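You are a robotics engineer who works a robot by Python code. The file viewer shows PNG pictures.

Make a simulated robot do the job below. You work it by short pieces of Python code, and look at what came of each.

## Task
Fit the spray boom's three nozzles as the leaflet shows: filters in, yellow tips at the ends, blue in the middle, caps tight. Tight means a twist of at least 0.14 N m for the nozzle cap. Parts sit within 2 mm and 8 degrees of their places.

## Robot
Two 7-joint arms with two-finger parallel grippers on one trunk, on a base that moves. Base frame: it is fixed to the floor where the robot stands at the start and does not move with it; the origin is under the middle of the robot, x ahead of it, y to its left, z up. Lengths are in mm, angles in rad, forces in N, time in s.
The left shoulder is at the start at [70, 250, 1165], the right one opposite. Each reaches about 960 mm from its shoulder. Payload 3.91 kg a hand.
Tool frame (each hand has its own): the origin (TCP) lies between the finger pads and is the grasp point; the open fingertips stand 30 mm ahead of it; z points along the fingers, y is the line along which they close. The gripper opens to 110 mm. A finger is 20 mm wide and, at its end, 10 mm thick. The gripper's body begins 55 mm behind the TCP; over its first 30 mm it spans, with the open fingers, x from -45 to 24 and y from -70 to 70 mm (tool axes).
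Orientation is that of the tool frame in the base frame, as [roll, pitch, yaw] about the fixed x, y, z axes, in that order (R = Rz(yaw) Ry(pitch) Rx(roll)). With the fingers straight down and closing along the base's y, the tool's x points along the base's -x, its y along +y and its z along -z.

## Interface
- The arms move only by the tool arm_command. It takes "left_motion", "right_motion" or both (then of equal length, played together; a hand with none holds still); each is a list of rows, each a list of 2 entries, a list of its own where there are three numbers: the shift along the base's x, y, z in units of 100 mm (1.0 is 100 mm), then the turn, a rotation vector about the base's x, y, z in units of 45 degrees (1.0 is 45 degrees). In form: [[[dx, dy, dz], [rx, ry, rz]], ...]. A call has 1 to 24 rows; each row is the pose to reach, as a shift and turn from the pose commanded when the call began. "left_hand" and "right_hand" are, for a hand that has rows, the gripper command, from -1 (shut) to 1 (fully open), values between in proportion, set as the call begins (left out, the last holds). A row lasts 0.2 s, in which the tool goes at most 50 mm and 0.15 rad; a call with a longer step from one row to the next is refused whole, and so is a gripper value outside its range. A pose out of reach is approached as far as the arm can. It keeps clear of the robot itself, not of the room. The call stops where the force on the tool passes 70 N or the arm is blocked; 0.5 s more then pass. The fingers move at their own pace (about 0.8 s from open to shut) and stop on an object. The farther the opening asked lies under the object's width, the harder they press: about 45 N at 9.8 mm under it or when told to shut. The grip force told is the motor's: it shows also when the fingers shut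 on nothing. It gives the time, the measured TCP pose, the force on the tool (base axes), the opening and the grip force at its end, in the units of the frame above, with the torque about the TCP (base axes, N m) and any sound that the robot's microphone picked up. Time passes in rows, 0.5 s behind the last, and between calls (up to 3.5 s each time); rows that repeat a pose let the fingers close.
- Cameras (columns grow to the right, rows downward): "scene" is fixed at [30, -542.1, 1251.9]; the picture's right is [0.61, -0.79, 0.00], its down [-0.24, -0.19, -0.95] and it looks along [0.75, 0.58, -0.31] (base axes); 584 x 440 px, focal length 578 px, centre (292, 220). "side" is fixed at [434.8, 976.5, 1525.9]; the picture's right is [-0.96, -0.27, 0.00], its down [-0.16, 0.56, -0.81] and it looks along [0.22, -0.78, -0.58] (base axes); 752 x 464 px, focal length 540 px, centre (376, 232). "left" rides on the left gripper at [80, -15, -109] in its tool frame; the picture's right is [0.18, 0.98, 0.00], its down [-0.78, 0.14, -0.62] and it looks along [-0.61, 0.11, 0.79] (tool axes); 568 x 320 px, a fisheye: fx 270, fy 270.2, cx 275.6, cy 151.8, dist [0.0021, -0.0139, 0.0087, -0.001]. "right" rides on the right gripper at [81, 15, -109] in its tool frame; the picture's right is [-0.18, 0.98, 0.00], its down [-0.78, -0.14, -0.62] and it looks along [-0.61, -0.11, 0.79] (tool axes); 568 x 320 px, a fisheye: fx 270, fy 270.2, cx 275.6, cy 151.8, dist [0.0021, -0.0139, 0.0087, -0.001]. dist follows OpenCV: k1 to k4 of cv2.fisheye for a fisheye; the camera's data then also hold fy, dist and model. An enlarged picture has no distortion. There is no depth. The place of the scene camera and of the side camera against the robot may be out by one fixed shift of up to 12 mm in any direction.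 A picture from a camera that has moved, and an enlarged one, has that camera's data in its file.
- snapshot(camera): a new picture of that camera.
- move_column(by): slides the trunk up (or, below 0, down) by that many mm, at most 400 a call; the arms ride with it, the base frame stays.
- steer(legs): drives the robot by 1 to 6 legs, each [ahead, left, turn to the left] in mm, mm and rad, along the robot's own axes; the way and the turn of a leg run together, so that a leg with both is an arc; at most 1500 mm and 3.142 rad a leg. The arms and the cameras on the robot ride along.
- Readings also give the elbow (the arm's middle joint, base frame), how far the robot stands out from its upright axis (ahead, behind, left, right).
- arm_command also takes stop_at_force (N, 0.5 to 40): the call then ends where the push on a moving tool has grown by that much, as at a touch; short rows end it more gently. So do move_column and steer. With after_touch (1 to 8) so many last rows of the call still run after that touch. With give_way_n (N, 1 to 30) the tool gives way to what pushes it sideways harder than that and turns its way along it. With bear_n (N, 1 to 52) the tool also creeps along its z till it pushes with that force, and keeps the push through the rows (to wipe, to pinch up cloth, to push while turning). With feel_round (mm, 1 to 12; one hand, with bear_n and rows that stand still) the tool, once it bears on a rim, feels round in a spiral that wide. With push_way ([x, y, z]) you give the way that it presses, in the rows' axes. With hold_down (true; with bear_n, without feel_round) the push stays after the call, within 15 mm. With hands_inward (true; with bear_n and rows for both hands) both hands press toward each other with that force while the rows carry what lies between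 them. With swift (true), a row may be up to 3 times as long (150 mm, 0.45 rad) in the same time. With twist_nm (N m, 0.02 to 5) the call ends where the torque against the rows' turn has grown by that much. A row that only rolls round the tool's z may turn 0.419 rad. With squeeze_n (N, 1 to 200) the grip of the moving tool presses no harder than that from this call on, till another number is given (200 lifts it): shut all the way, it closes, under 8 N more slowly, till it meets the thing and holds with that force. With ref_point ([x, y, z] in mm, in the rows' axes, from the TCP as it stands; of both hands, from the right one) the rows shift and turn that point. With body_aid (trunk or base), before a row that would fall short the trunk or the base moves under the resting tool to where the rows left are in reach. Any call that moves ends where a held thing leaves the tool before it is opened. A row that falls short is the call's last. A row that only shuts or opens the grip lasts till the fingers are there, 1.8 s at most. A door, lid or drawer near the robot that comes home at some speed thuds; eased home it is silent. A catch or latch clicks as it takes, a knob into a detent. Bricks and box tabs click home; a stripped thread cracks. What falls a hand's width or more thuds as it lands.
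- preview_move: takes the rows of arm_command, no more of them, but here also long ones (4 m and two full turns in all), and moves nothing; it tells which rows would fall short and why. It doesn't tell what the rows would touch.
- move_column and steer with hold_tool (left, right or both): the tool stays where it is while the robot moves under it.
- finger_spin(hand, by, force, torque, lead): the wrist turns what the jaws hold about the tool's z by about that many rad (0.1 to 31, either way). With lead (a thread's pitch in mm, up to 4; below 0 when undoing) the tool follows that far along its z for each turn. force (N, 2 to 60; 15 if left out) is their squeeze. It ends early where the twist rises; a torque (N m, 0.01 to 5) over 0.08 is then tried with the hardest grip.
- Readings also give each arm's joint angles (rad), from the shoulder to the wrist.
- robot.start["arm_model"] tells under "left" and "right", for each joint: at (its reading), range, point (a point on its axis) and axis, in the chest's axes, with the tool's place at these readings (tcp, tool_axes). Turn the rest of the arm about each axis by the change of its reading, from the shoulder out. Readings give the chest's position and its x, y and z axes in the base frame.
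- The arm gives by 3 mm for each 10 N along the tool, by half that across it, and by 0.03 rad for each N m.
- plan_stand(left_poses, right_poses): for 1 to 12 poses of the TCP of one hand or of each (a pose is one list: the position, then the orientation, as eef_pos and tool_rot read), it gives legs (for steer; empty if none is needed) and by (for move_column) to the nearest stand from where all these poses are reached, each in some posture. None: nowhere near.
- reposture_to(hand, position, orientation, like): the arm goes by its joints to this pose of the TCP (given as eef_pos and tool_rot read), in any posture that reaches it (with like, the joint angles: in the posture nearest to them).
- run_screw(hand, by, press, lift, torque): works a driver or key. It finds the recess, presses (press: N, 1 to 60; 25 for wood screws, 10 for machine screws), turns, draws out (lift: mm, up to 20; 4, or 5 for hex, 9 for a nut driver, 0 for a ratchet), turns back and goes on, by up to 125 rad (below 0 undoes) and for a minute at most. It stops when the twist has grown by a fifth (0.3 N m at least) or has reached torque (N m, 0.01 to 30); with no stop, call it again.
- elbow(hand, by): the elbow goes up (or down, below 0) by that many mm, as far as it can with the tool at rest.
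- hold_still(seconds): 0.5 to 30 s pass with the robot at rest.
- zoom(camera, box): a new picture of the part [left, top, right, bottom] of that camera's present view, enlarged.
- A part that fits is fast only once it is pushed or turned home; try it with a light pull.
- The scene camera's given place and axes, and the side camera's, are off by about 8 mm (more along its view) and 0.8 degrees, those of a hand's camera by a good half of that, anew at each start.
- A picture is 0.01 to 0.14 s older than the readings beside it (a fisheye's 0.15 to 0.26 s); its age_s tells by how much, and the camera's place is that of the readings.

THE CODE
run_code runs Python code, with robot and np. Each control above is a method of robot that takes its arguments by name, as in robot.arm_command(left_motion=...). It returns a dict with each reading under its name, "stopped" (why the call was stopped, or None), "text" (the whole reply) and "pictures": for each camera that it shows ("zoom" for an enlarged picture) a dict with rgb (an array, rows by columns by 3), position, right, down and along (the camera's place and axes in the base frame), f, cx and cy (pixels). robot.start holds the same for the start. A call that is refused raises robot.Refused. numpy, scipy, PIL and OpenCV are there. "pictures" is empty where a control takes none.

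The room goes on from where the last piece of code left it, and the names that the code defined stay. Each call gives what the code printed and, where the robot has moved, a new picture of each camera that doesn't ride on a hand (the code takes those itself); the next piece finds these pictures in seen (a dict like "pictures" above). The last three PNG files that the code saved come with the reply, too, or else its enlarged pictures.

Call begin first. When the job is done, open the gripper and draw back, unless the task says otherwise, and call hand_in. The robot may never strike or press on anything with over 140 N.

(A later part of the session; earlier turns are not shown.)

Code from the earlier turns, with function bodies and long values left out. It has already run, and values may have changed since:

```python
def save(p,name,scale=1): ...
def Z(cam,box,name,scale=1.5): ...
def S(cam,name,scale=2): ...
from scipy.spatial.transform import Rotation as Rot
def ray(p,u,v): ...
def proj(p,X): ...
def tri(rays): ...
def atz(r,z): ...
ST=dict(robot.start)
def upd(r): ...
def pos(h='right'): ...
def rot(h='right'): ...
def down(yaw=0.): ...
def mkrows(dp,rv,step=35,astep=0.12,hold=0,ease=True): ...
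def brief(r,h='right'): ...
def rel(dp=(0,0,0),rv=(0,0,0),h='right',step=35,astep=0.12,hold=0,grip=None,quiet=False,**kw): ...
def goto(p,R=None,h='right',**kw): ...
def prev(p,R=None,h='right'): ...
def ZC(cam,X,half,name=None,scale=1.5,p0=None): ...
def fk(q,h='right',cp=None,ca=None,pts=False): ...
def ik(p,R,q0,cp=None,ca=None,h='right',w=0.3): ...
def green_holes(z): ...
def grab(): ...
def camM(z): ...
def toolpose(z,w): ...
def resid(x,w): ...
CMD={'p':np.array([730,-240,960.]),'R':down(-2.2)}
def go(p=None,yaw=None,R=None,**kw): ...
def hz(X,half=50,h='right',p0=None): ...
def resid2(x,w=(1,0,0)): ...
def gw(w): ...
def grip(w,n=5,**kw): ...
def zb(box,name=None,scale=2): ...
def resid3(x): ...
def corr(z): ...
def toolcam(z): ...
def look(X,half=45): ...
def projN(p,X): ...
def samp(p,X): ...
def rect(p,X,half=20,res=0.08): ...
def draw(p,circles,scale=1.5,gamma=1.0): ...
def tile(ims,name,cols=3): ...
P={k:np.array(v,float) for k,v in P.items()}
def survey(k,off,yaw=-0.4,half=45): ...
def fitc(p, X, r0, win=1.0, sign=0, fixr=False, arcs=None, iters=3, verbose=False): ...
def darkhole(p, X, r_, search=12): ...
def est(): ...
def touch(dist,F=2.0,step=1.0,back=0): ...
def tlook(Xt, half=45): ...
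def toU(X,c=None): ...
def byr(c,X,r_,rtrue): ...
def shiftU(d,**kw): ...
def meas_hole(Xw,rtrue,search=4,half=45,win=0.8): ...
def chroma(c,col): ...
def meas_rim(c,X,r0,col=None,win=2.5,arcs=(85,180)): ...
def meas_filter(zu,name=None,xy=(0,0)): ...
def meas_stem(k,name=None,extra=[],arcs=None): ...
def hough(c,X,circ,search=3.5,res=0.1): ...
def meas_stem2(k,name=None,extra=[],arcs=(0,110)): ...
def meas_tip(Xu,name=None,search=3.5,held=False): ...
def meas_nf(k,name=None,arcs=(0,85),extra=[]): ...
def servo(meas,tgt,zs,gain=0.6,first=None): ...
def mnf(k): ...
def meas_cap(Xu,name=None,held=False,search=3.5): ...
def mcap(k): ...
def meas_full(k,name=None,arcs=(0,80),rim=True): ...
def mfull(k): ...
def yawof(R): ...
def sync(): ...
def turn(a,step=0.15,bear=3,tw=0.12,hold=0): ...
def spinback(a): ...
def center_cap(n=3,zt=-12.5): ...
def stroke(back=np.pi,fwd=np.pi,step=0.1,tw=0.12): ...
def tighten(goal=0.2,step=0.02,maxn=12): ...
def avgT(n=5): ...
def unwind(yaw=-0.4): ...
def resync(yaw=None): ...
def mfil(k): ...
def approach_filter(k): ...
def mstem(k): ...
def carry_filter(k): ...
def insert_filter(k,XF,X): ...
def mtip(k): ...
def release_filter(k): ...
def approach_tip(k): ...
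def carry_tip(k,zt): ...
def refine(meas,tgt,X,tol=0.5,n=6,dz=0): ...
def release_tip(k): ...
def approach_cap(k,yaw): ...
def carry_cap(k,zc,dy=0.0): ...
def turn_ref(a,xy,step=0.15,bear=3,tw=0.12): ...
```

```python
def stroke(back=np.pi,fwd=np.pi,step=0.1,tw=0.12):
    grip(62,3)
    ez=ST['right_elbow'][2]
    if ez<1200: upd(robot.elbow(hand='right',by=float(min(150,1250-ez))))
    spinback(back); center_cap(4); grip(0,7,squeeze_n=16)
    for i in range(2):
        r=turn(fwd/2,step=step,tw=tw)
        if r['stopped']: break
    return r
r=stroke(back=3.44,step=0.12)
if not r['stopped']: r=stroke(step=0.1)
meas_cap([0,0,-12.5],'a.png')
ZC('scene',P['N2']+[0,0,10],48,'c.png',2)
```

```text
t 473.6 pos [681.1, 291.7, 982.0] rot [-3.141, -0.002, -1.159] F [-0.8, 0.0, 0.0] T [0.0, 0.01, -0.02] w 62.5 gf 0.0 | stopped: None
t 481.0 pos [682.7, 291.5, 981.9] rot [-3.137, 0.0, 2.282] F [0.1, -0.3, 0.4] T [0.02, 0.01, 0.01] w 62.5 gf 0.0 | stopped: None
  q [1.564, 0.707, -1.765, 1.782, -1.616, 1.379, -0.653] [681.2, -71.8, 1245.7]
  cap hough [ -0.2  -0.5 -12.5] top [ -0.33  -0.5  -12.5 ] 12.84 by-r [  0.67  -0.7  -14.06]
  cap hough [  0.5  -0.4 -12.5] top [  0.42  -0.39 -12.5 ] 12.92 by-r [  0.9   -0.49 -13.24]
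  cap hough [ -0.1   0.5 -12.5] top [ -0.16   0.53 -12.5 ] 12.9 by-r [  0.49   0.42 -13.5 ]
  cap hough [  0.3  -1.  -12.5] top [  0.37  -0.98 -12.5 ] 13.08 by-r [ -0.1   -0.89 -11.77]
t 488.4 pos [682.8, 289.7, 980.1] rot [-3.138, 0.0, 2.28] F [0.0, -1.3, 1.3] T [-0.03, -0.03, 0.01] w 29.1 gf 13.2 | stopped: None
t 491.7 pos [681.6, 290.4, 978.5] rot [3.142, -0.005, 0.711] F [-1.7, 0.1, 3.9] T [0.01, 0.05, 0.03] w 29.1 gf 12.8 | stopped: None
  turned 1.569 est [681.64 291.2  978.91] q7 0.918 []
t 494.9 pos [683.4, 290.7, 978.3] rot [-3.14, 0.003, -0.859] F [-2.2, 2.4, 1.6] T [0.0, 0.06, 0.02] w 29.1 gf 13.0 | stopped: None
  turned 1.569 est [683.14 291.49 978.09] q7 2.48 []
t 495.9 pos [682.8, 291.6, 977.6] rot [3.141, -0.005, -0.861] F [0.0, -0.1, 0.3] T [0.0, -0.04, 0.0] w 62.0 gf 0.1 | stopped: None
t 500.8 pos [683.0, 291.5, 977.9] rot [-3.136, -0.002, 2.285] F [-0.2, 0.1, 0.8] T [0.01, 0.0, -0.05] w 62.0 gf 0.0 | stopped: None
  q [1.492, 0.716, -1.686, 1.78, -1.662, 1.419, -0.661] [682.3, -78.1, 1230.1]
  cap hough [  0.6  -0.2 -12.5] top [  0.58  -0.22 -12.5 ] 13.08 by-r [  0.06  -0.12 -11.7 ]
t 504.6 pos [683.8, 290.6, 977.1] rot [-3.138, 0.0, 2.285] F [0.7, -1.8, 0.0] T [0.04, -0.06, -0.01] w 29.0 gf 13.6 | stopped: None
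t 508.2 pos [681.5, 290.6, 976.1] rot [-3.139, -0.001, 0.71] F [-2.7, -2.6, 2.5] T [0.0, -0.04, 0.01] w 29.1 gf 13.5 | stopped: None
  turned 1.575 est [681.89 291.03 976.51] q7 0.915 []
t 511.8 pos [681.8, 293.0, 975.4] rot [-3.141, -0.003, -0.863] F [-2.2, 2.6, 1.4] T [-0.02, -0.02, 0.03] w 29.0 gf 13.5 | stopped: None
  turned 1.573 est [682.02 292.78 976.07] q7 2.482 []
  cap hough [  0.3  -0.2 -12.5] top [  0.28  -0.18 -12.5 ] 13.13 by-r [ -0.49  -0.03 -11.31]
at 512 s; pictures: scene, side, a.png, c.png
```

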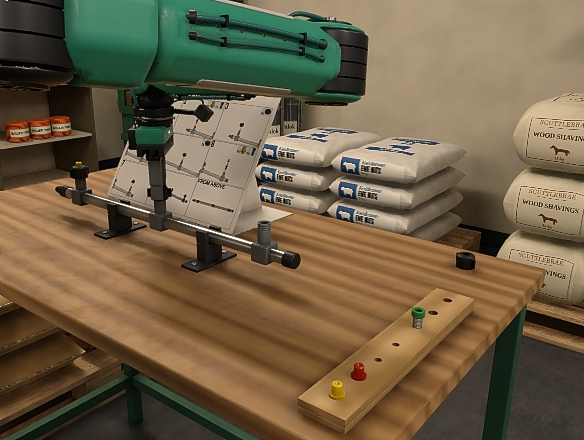

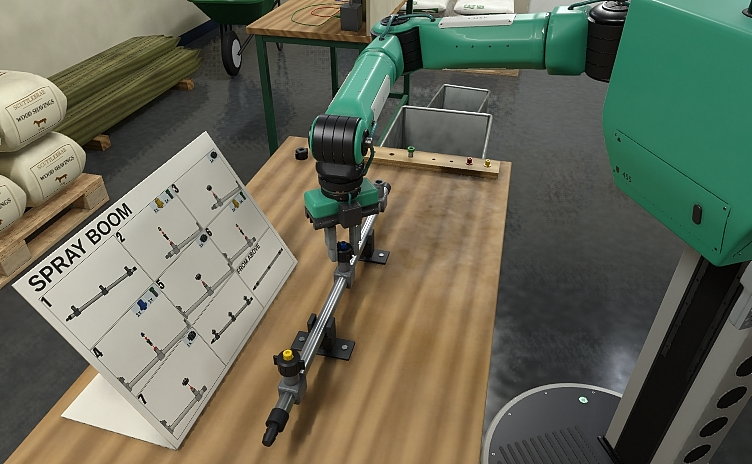

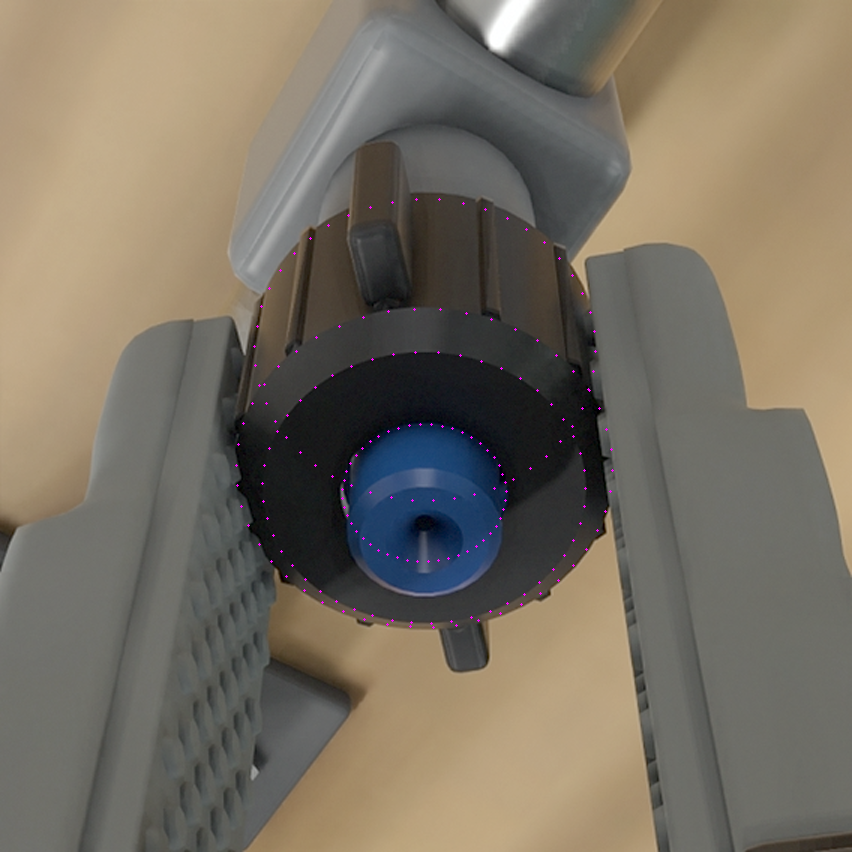

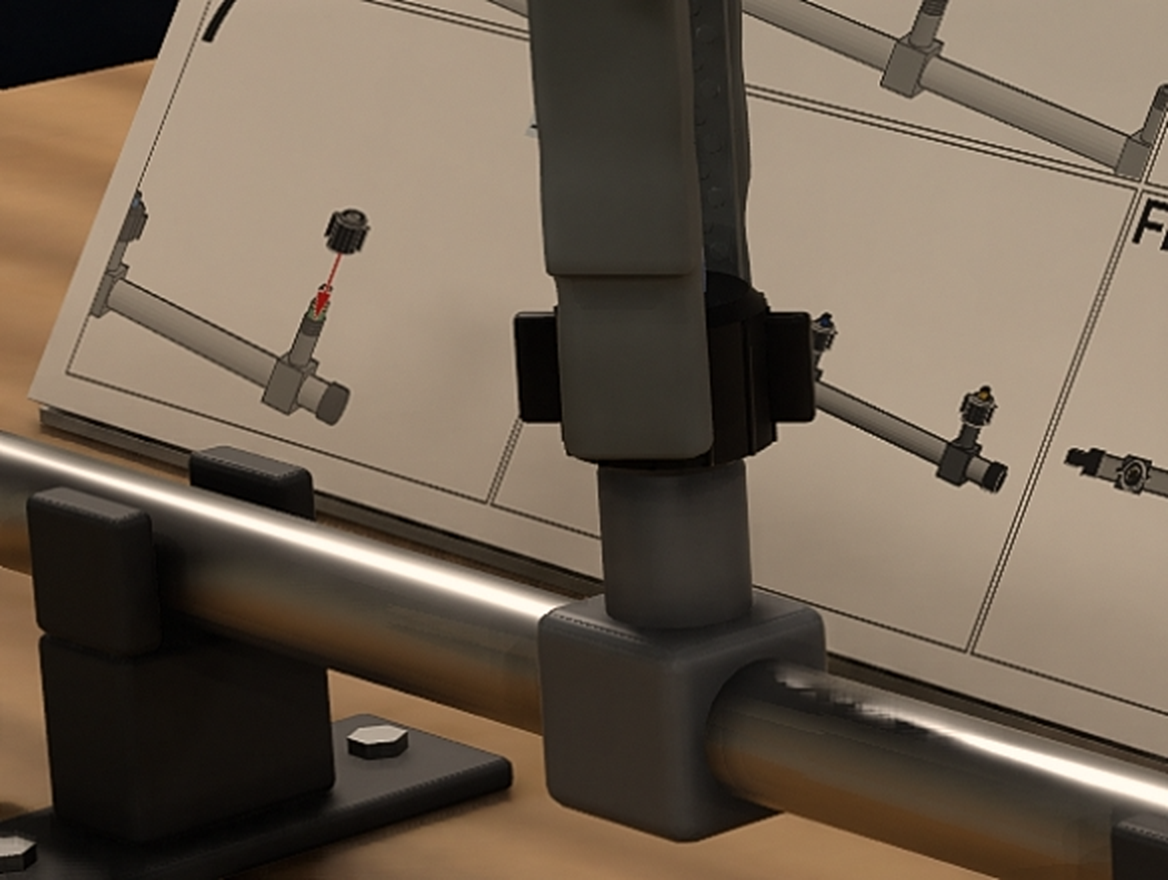

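```python
def final_tighten(goal=0.2,maxn=14):
    t=0
    for i in range(maxn):
        r=tighten(9,0.025 if t<0.12 else 0.015,1); t=avgT(3)
        if t>=goal:
            t=(t*3+avgT(4)*4)/7
            if t>=goal: break
    return t
r=stroke(step=0.07,tw=0.11)
if r['stopped']: print(final_tighten())
meas_cap([0,0,-12.5],'a.png')
ZC('scene',P['N2']+[0,0,10],48,'c.png',2)
```

```text
t 512.8 pos [683.6, 290.7, 974.1] rot [3.141, -0.003, -0.863] F [-0.5, -0.5, -0.1] T [-0.02, 0.06, -0.01] w 62.1 gf 0.1 | stopped: None
t 518.9 pos [683.7, 291.2, 973.5] rot [-3.138, -0.003, 2.282] F [0.7, -0.1, 0.1] T [-0.01, 0.01, 0.0] w 62.1 gf 0.0 | stopped: None
  q [1.585, 0.702, -1.82, 1.778, -1.607, 1.332, -0.654] [679.6, -71.4, 1253.6]
  cap hough [  1.3  -0.9 -12.5] top [  1.66  -0.9  -12.5 ] 13.26 by-r [  0.06  -0.59 -10.07]
  cap hough [  0.    0.3 -12.5] top [  0.08   0.3  -12.5 ] 13.04 by-r [ -0.19   0.35 -12.08]
t 523.5 pos [683.0, 290.6, 976.6] rot [3.139, -0.001, 2.28] F [3.1, -0.2, 2.2] T [-0.01, -0.01, -0.01] w 29.2 gf 12.6 | stopped: None
t 528.5 pos [682.1, 290.3, 975.9] rot [-3.138, 0.0, 0.712] F [-1.9, -0.2, 2.0] T [0.08, -0.04, 0.05] w 29.2 gf 12.8 | stopped: None
  turned 1.569 est [681.69 290.52 976.15] q7 0.918 []
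t 530.8 pos [681.8, 290.5, 975.9] rot [3.139, 0.001, 0.178] F [-1.0, 1.2, 0.2] T [0.06, 0.05, -0.06] w 29.2 gf 13.3 | stopped: stopped in row 9 (right hand): the torque grew by the amount asked; the commanded pose is now the measured one
  turned 0.535 est [681.33 290.76 975.61] q7 1.456 []
  step 0 Tz 0.13 F [-1.4, 1.0, -0.1] yaw 0.164 q7 1.468 w 29.2 None []
  Tz [0.06, 0.07, 0.08] mean 0.070
  step 0 Tz 0.19 F [-1.4, 0.4, 0.2] yaw 0.139 q7 1.492 w 29.2 None []
  Tz [0.14, 0.17, 0.1] mean 0.137
  step 0 Tz 0.15 F [-0.9, 1.3, -0.4] yaw 0.124 q7 1.506 w 29.2 None []
  Tz [0.13, 0.09, 0.12] mean 0.113
  step 0 Tz 0.15 F [-2.7, 1.3, 0.1] yaw 0.103 q7 1.527 w 29.2 None []
  Tz [0.12, 0.14, 0.1] mean 0.120
  step 0 Tz 0.12 F [-1.4, 0.8, 3.0] yaw 0.08 q7 1.552 w 29.2 None []
  Tz [0.13, 0.11, 0.1] mean 0.113
  step 0 Tz 0.16 F [-0.3, 0.8, 0.2] yaw 0.057 q7 1.574 w 29.2 None []
  Tz [0.17, 0.11, 0.11] mean 0.130
  step 0 Tz 0.16 F [-1.3, 0.3, 0.0] yaw 0.044 q7 1.587 w 29.2 None []
  Tz [0.19, 0.13, 0.13] mean 0.150
  step 0 Tz 0.19 F [0.5, 3.2, 0.3] yaw 0.027 q7 1.607 w 29.2 None []
  Tz [0.17, 0.12, 0.15] mean 0.147
  step 0 Tz 0.16 F [-0.6, 0.5, -0.5] yaw 0.014 q7 1.618 w 29.2 None []
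  Tz [0.2, 0.22, 0.22] mean 0.213
  Tz [0.18, 0.19, 0.19, 0.22] mean 0.195
0.20285714285714285
  cap hough [ -0.3  -0.1 -12.5] top [ -0.32  -0.08 -12.5 ] 13.03 by-r [ -0.53  -0.04 -12.18]
at 553 s; pictures: scene, side, a.png, c.png
```

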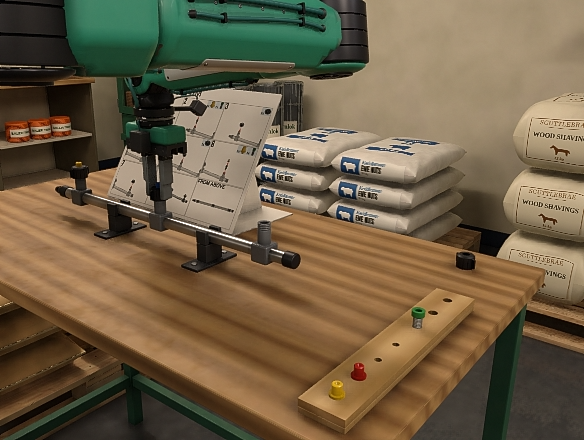

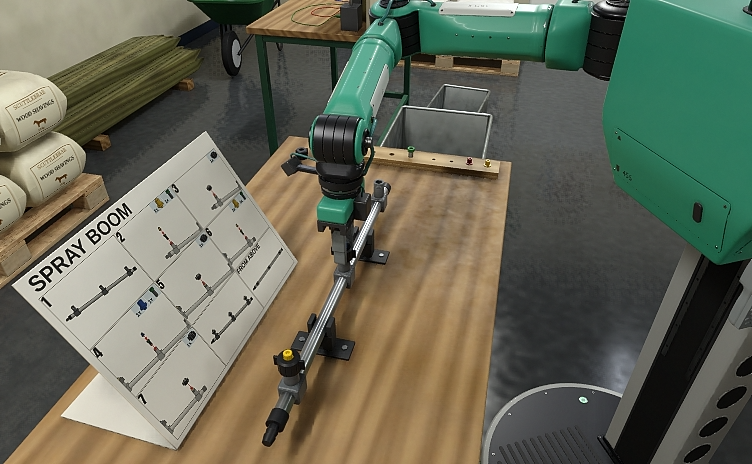

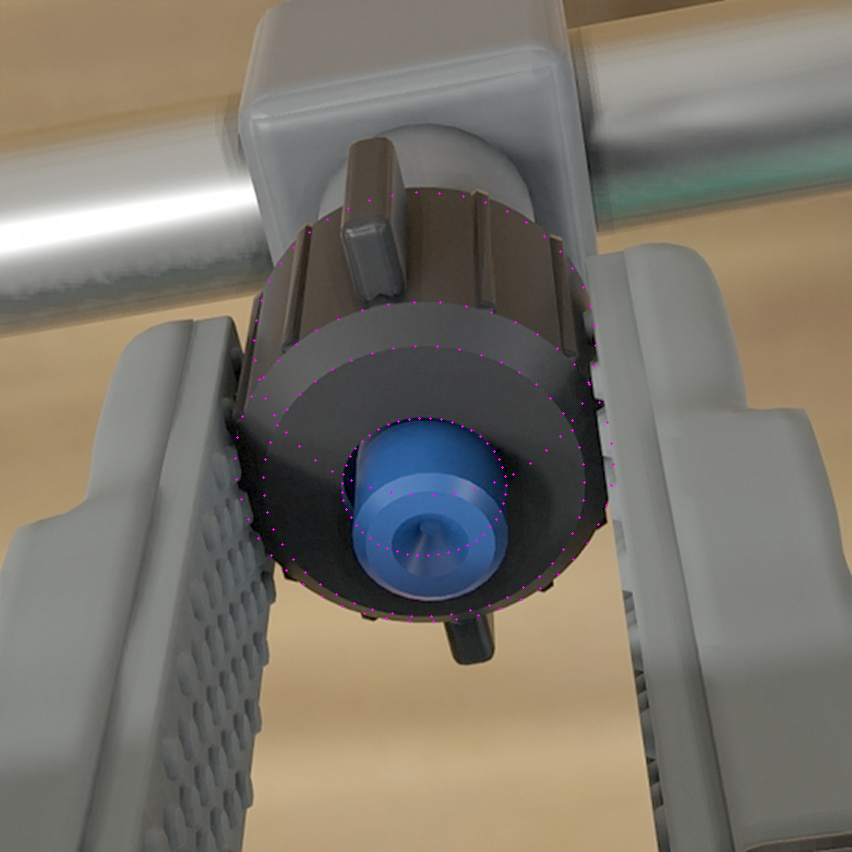

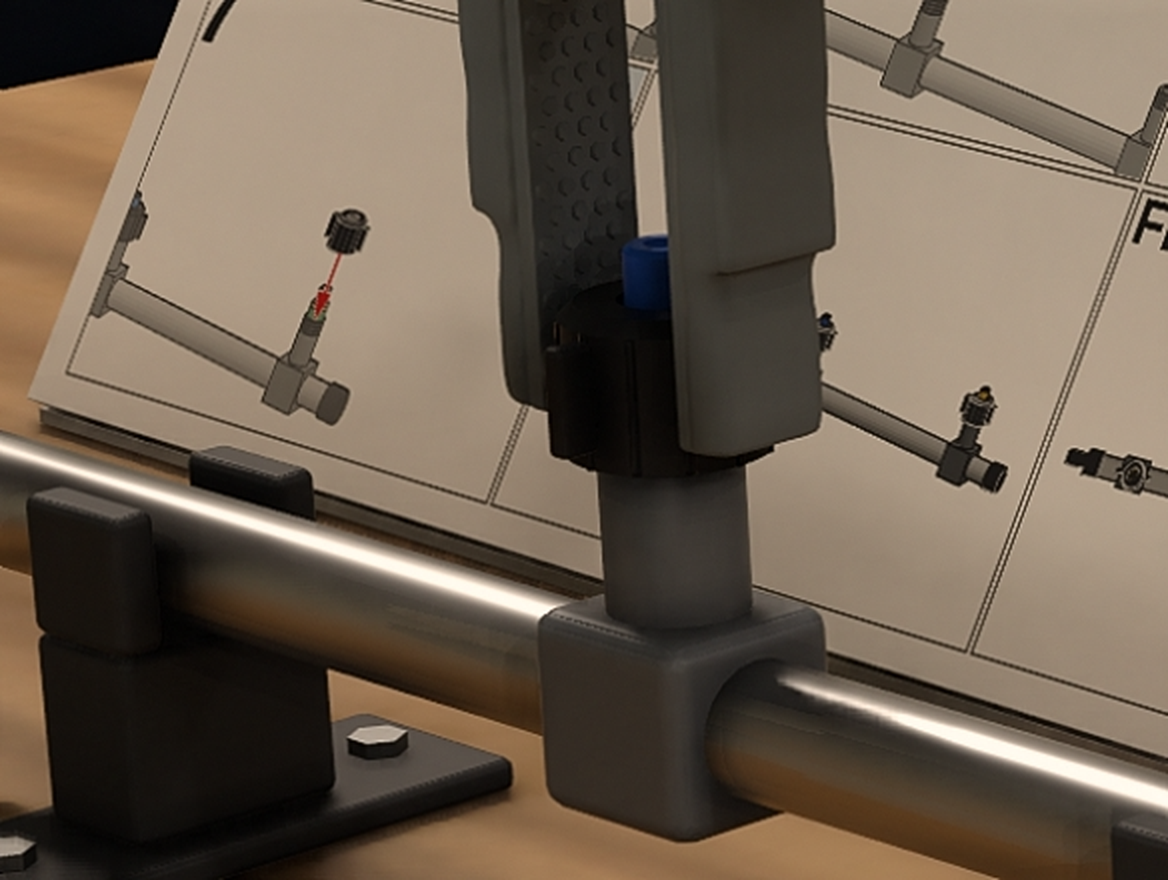

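```python
tighten(9,0.012,1); t=avgT(5)
def release_cap(k):
    grip(62,4); go(CMD['p']+[0,0,50],step=8,hold=1,quiet=True)
    a=(-0.4-yawof(CMD['R']))%(2*np.pi)
    if ST['right_joint angles'][6]-a<-2.9: a-=2*np.pi
    spinback(a); resync(-0.4)
    meas_cap(toU(P[k]+[0,0,14.5]),'a.png')
    ZC('side',P[k]+[0,0,10],62,'b.png'); ZC('scene',P[k]+[0,0,10],48,'c.png',2)
if t>0.18: release_cap('N2')
```

```text
step 0 Tz 0.23 F [-1.1, 0.3, 0.4] yaw 0.001 q7 1.628 w 29.2 None []
  Tz [0.2, 0.22, 0.25, 0.22, 0.23] mean 0.224
t 557.0 pos [681.3, 289.9, 973.8] rot [3.141, 0.001, -0.007] F [0.4, -0.3, -0.8] T [0.04, 0.02, 0.04] w 62.1 gf 0.0 | stopped: None
t 563.1 pos [682.3, 290.6, 1026.3] rot [-3.137, -0.003, 2.749] F [0.5, 0.3, 0.5] T [0.0, -0.01, -0.02] w 62.1 gf 0.0 | stopped: None
  q [1.583, 0.724, -1.688, 1.803, -1.585, 1.464, -1.122] [680.3, -80.2, 1255.6]
  tilt err mrad [-3.22  4.06  7.24] pos err [-0.84  2.12  0.25]
  cap hough [  1.63   1.12 -62.78] top [  1.66   1.06 -62.78] 13.04 by-r [  1.4    1.11 -62.24]
at 564 s; pictures: scene, side, a.png, b.png, c.png
```

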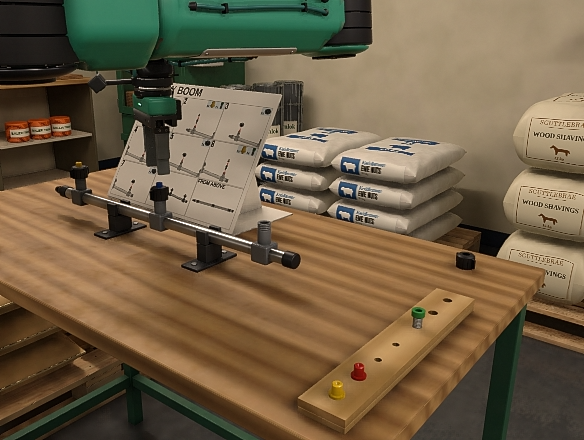

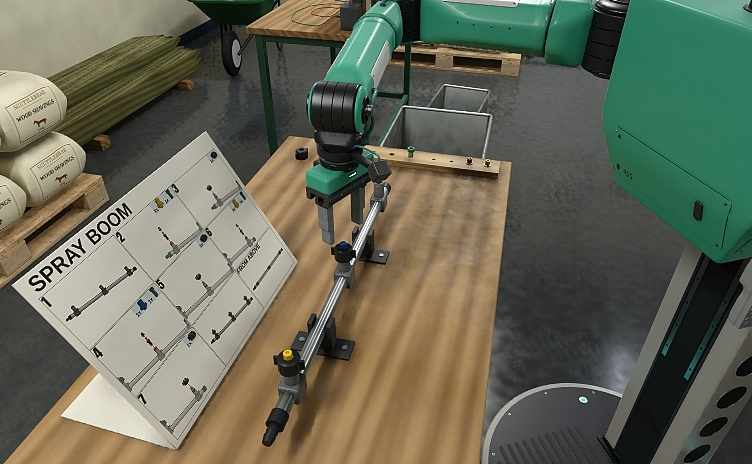

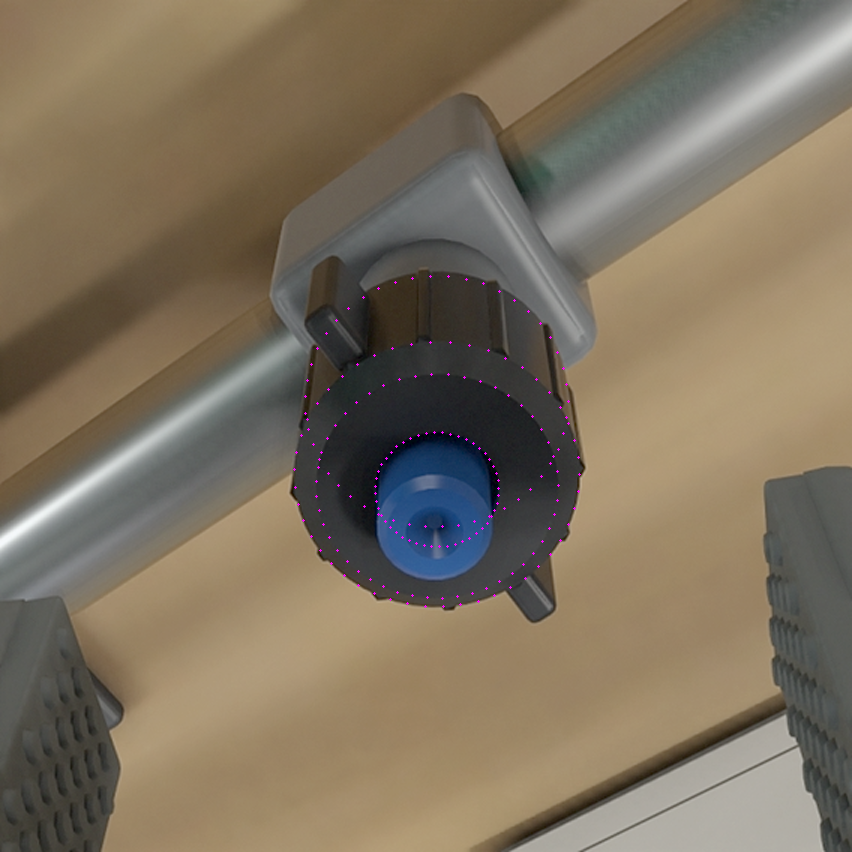

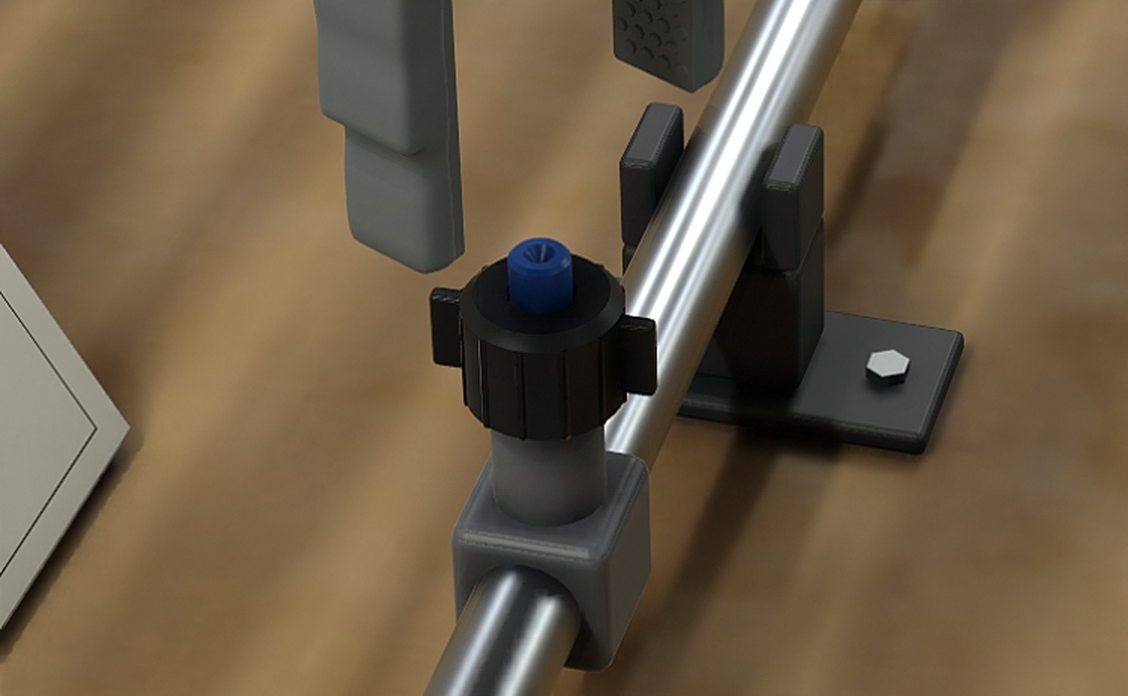

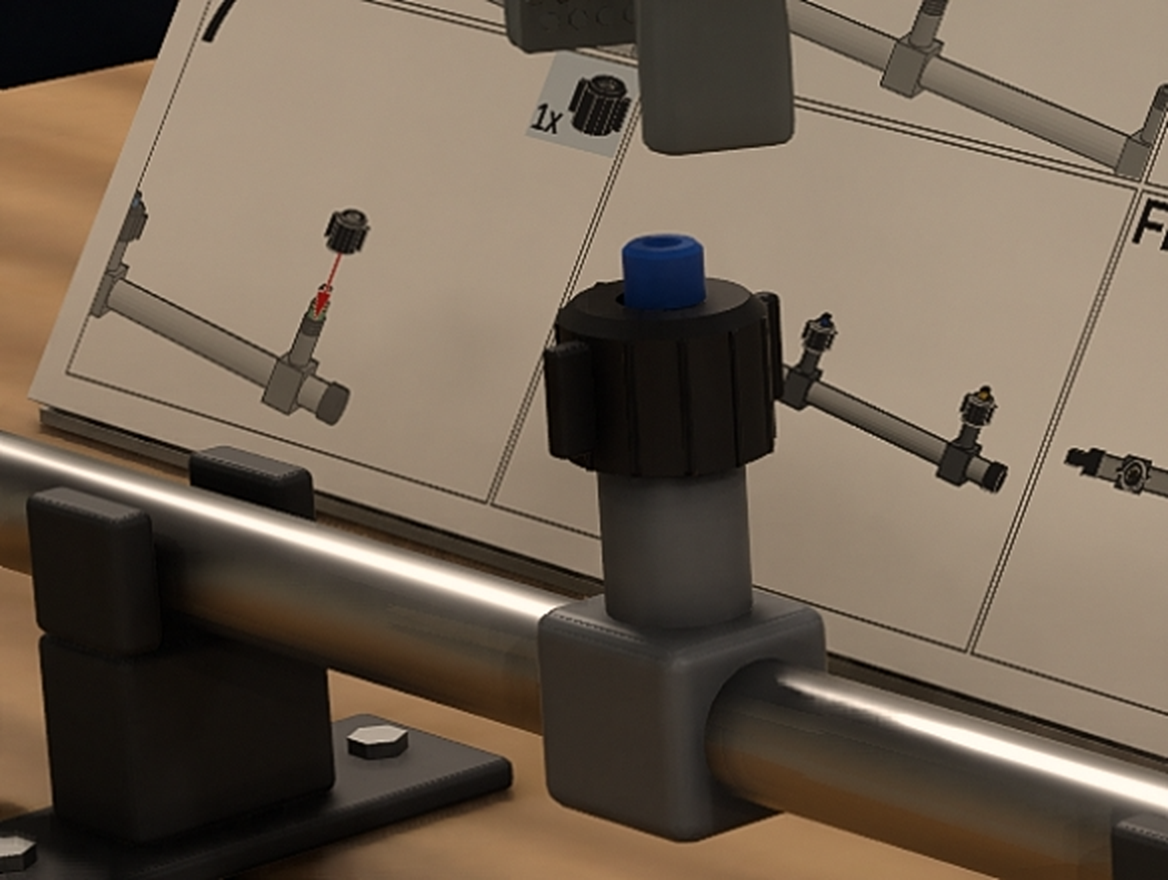

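```python
X=approach_filter('F3'); print(X)
assert np.linalg.norm(X[:2])<1.2 and -25.5<X[2]<-22.5
XF,X=carry_filter('N3')
```

```text
tilt err mrad [ 0.15 -1.21  0.38] pos err [ 0.2   0.57 -2.85]
t 571.4 pos [676.7, -237.4, 940.8] rot [3.141, 0.001, 2.743] F [-0.4, 0.8, -0.3] T [0.01, 0.01, -0.02] w 33.8 gf 0.2 | stopped: None
  filter rim [  1.23   0.58 -49.72] 8.92 0.005 by-radius [  1.67   0.5  -50.59]
  filter rim [ -0.09  -0.15 -35.23] 8.88 0.004 by-radius [  0.76  -0.31 -36.79]
  filter rim [ -0.02   1.5  -27.68] 8.93 0.002 by-radius [  0.3    1.44 -28.23]
  filter rim [ -1.07  -0.28 -21.93] 8.89 0.003 by-radius [ -0.32  -0.42 -23.19]
  filter rim [ -0.55  -0.4  -22.03] 8.89 0.001 by-radius [  0.2   -0.54 -23.29]
[ -0.17  -0.47 -22.66]
t 579.2 pos [678.9, -237.2, 914.4] rot [3.14, -0.001, 2.743] F [0.4, 0.2, -0.2] T [-0.01, -0.01, 0.03] w 16.2 gf 12.0 | stopped: None
t 582.4 pos [677.8, -238.1, 959.0] rot [3.14, -0.001, 2.743] F [0.5, -0.4, 0.9] T [-0.01, -0.01, 0.01] w 16.2 gf 12.2 | stopped: None
  filter rim [  1.    -0.09 -23.6 ] 8.98 0.022 by-radius [  0.91  -0.08 -23.46]
t 588.1 pos [688.4, 40.0, 1037.3] rot [3.14, -0.001, 2.743] F [-0.5, 0.2, 0.6] T [-0.01, 0.04, 0.02] w 16.2 gf 12.3 | stopped: None
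  filter rim [  1.03  -0.09 -23.6 ] 8.98 0.026 by-radius [  0.9   -0.06 -23.39]
  stem hough [ -0.55  -0.38 -88.15] rim [ -0.47  -0.41 -88.15] 11.01 0.017 by-radius [ -0.83  -0.34 -87.26]
  stem hough [  1.52   0.41 -71.1 ] rim [  1.57   0.41 -71.1 ] 10.98 0.017 by-radius [  1.43   0.43 -70.79]
  stem hough [  0.98  -0.45 -65.03] rim [  0.82  -0.37 -65.03] 10.94 0.023 by-radius [  0.93  -0.4  -65.27]
  stem hough [  0.5   -0.4  -62.66] rim [  0.49  -0.39 -62.66] 10.93 0.02 by-radius [  0.7   -0.43 -63.11]
  stem hough [  1.09   0.36 -58.98] rim [  0.99   0.39 -58.98] 10.89 0.022 by-radius [  1.49   0.3  -60.04]
[  1.03  -0.09 -23.6 ] [  1.29   0.33 -59.51]
at 593 s; pictures: scene, side, a.png, b.png, c.png
```

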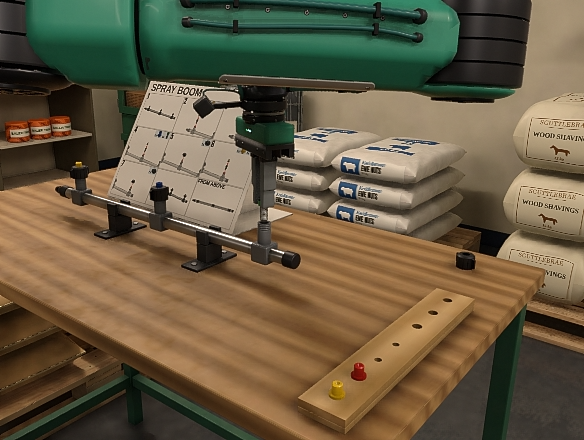

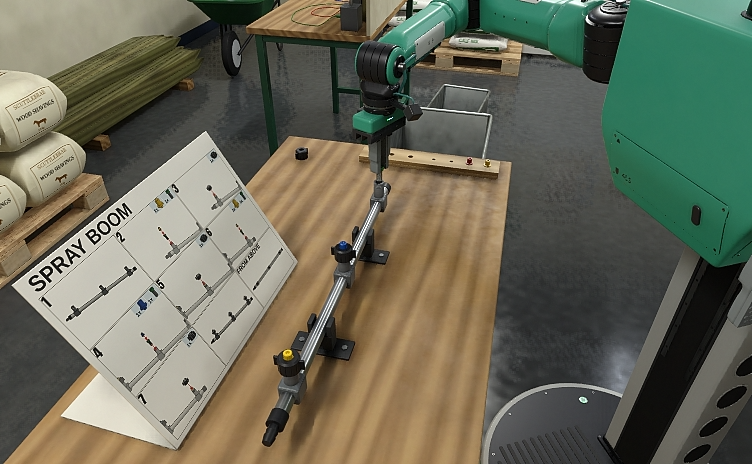

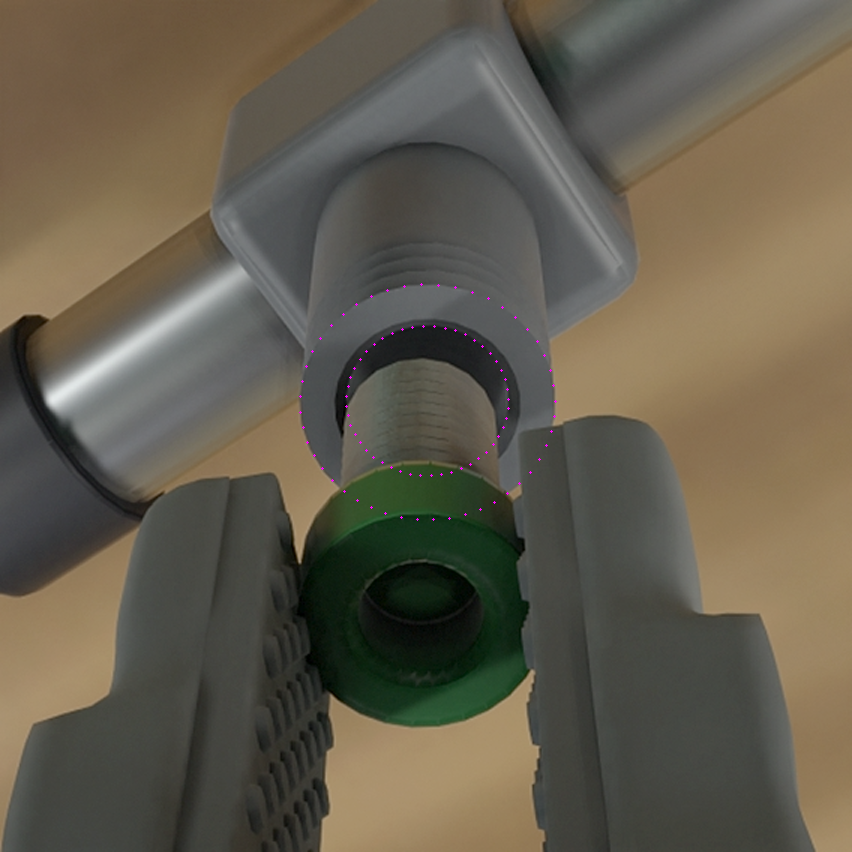

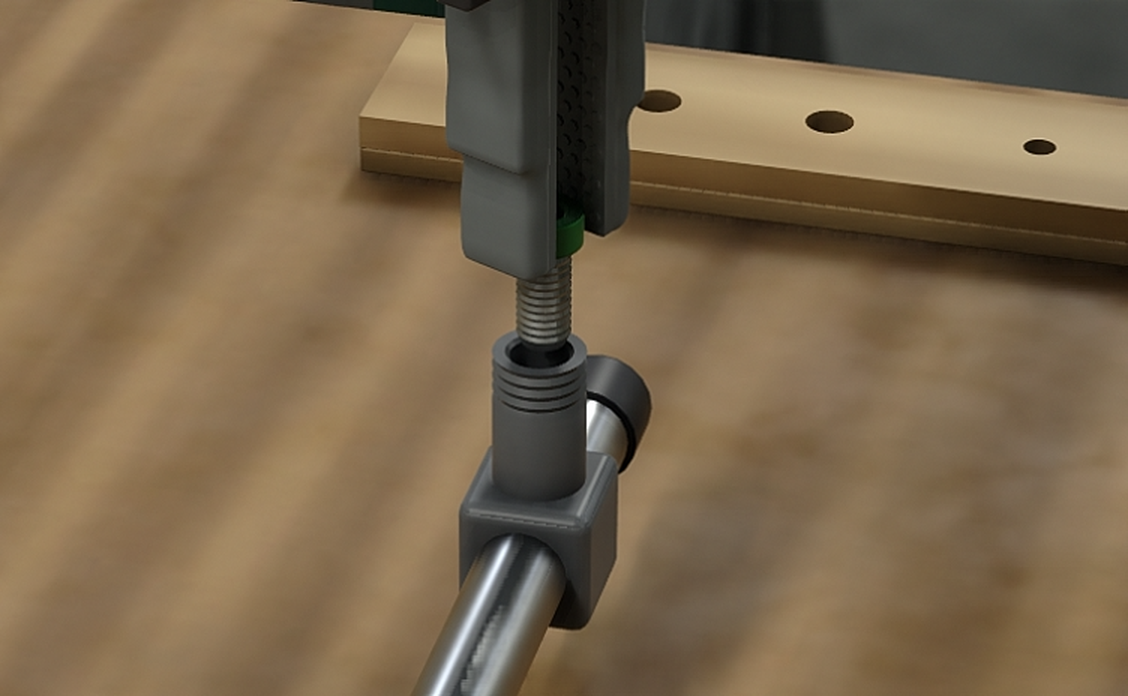

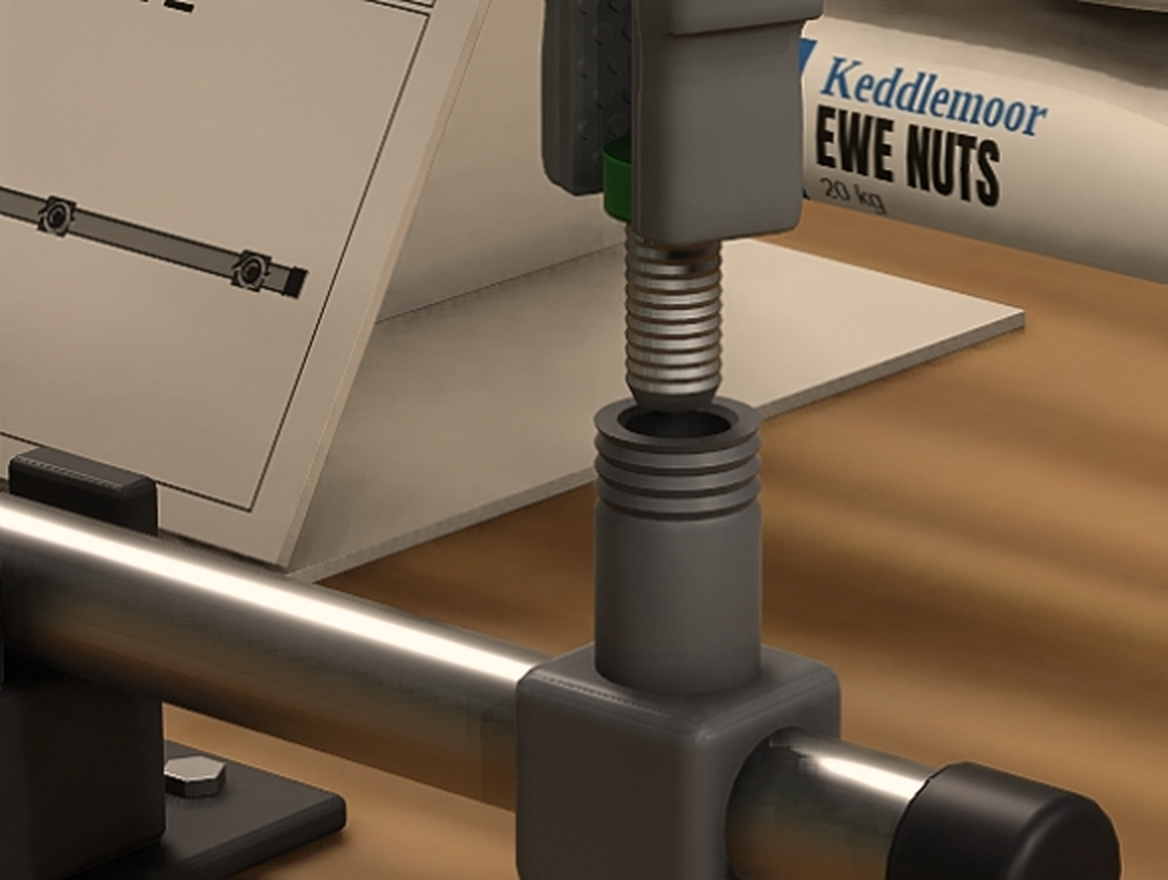

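```python
X=refine(lambda:mstem('N3'),(XF[0]-0.6,XF[1]),X,n=4,dz=-0.2)
r=insert_filter('N3',XF,X)
meas_full('N3','a.png',arcs=(0,60),rim=False); meas_filter(-23.6)
ZC('side',P['N3']+[0,0,10],62,'b.png'); ZC('scene',P['N3']+[0,0,10],48,'c.png',2)
```

```text
stem hough [  0.35   0.16 -60.33] rim [  0.26   0.1  -60.33] 10.94 0.016 by-radius [  0.38   0.08 -60.6 ]
t 597.2 pos [687.0, 41.1, 994.8] rot [3.14, -0.001, 2.743] F [-0.1, -0.9, 0.8] T [-0.01, 0.0, -0.02] w 16.2 gf 12.0 | stopped: None
  est [687.55  41.03 995.72]
  stem hough [  0.49  -0.65 -46.42] rim [  0.41  -0.55 -46.42] 10.89 0.026 by-radius [  0.92  -0.65 -47.41]
t 600.5 pos [687.5, 40.9, 982.9] rot [3.14, -0.001, 2.743] F [-0.4, 0.6, -0.1] T [-0.02, -0.03, 0.0] w 16.2 gf 11.8 | stopped: None
  est [687.29  40.52 984.16]
t 603.3 pos [687.3, 40.8, 981.6] rot [3.14, -0.001, 2.743] F [-0.5, 0.0, 0.0] T [0.0, 0.01, -0.01] w 16.2 gf 12.3 | stopped: stopped in row 11 (right hand): the force on the tool changed by as much as was asked; the commanded pose now lies on the row's line, as far along as the tool got
  est [687.72  40.59 981.19]
  hough [  0.65  -0.01 -31.89] foot [  0.2    0.1  -31.89]
  filter rim [  1.04  -0.09 -23.6 ] 8.99 0.029 by-radius [  0.89  -0.06 -23.36]
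at 603 s; pictures: scene, side, a.png, b.png, c.png
```

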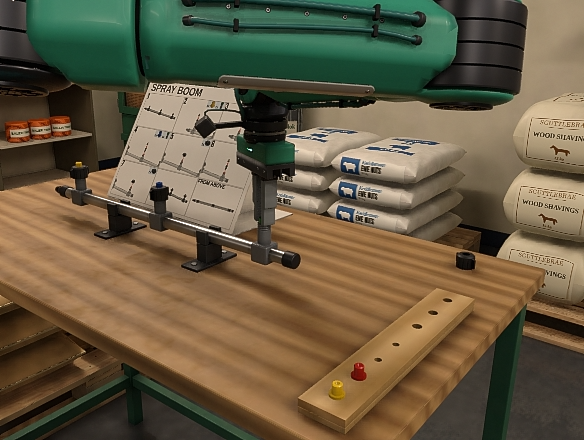

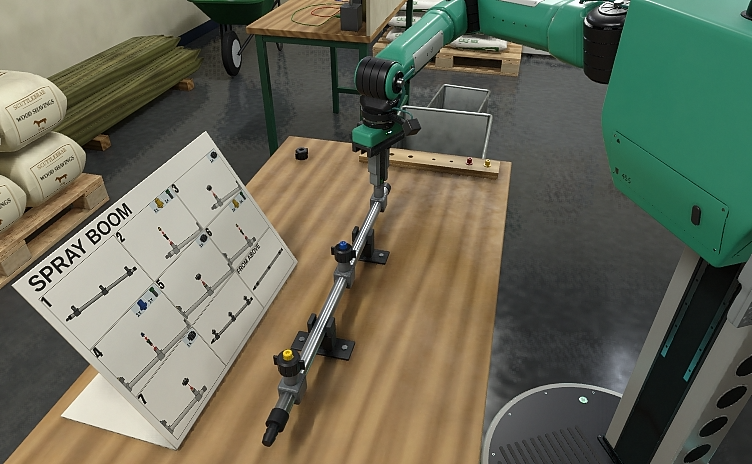

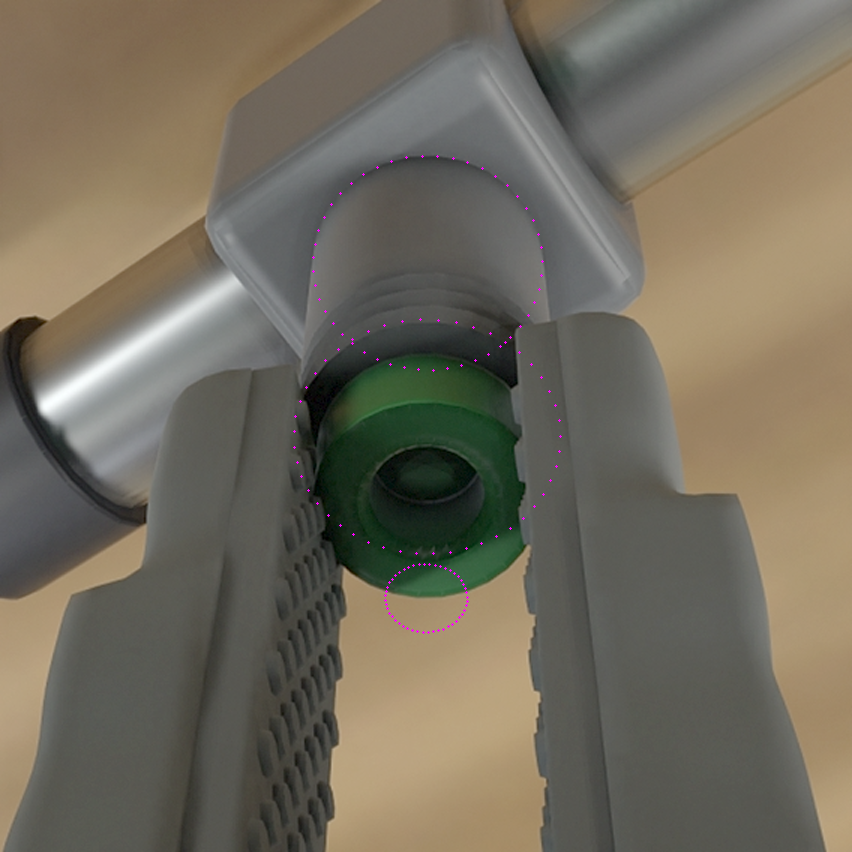

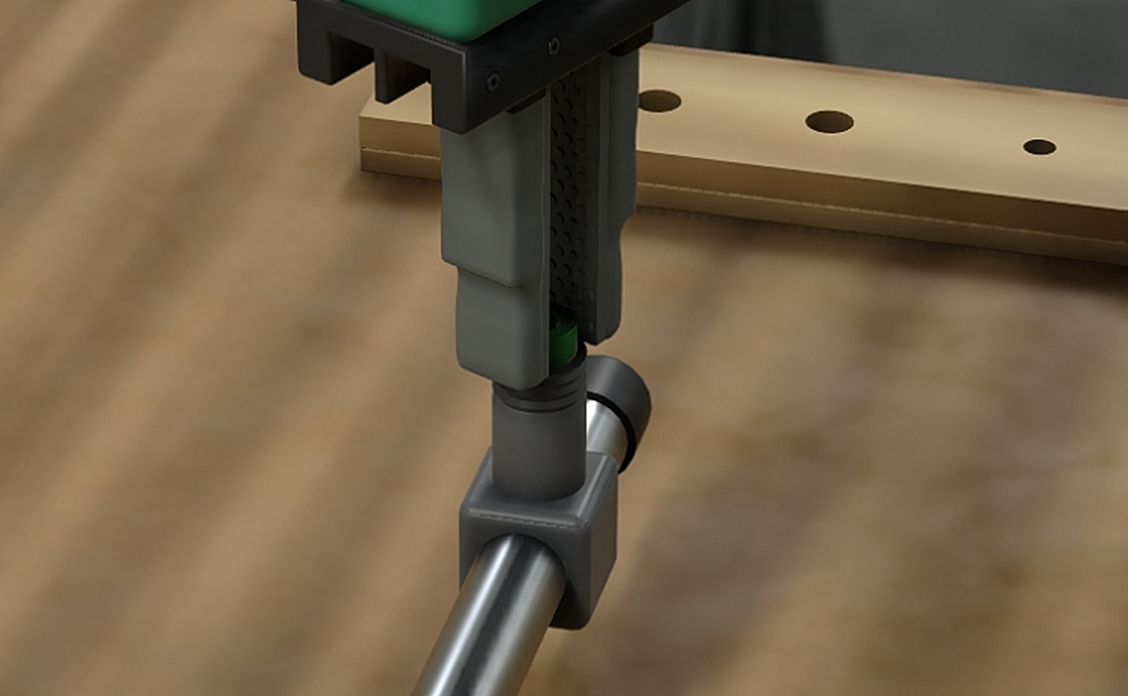

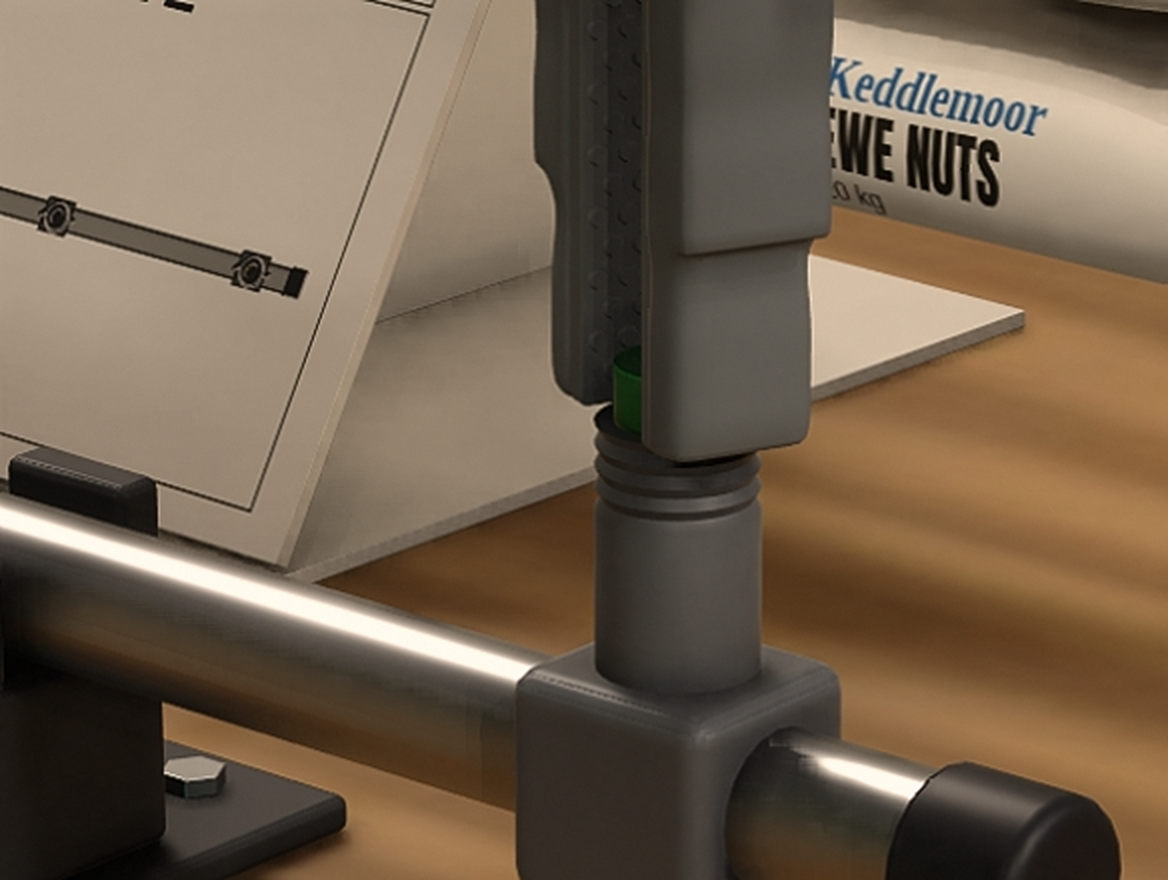

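```python
release_filter('N3'); prev(P['Y2']+[0,0,20],down(-0.4)); XT0=approach_tip('Y2'); print(XT0,ST['right_joint angles'],ST['right_elbow'])
```

```text
t 604.5 pos [687.3, 40.7, 981.9] rot [3.14, -0.001, 2.743] F [-0.1, -0.1, 0.2] T [0.03, 0.01, -0.01] w 29.9 gf 0.1 | stopped: None
  hough [  2.93  -0.49 -56.84] stem [  2.22  -0.14 -56.84] 11.05 by-r [  1.55  -0.02 -55.47] filter foot [  2.79  -0.45 -56.74] top [  2.91  -0.45 -49.24]
every row is in reach
  tilt err mrad [2.8  1.34 0.85] pos err [-2.67 -4.93  1.72]
t 613.9 pos [485.0, -240.2, 928.8] rot [3.14, -0.003, 2.743] F [0.3, -0.4, -0.2] T [0.04, -0.01, 0.01] w 29.9 gf 0.0 | stopped: None
  tip hough [ -0.88  -1.83 -46.63] body [ -1.01  -1.81 -47.63] 5.96 flange [ -1.02  -1.85 -61.63] 8.92 by-r [ -0.59  -1.94 -47.57]
  tip hough [  1.78  -2.79 -33.53] body [  1.65  -2.76 -34.53] 6.01 flange [  1.59  -2.67 -48.53] 8.86 by-r [  2.63  -2.9  -35.57]
  tip hough [ -0.14  -0.09 -22.8 ] body [ -0.25  -0.05 -23.8 ] 5.95 flange [ -0.05  -0.12 -37.8 ] 8.92 by-r [  0.41  -0.21 -23.67]
  tip hough [ -0.3   -0.66 -20.17] body [ -0.42  -0.6  -21.17] 5.97 flange [ -0.3   -0.64 -35.17] 8.96 by-r [ -0.17  -0.67 -20.41]
  tip hough [  0.17   1.77 -20.33] body [ -0.13   1.79 -21.33] 6.01 flange [  0.04   1.73 -35.33] 8.99 by-r [ -0.17   1.77 -19.93]
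  tip hough [  0.14   0.33 -20.55] body [ -0.18   0.38 -21.55] 6.01 flange [  0.12   0.3  -35.55] 8.97 by-r [  0.12   0.3  -20.56]
[  0.13   0.32 -20.56] [1.393, 2.337, -2.054, 2.375, -1.95, 1.066, -2.087] [217.3, -421.6, 1280.1]
at 620 s; pictures: scene, side, b.png, c.png, a.png
```

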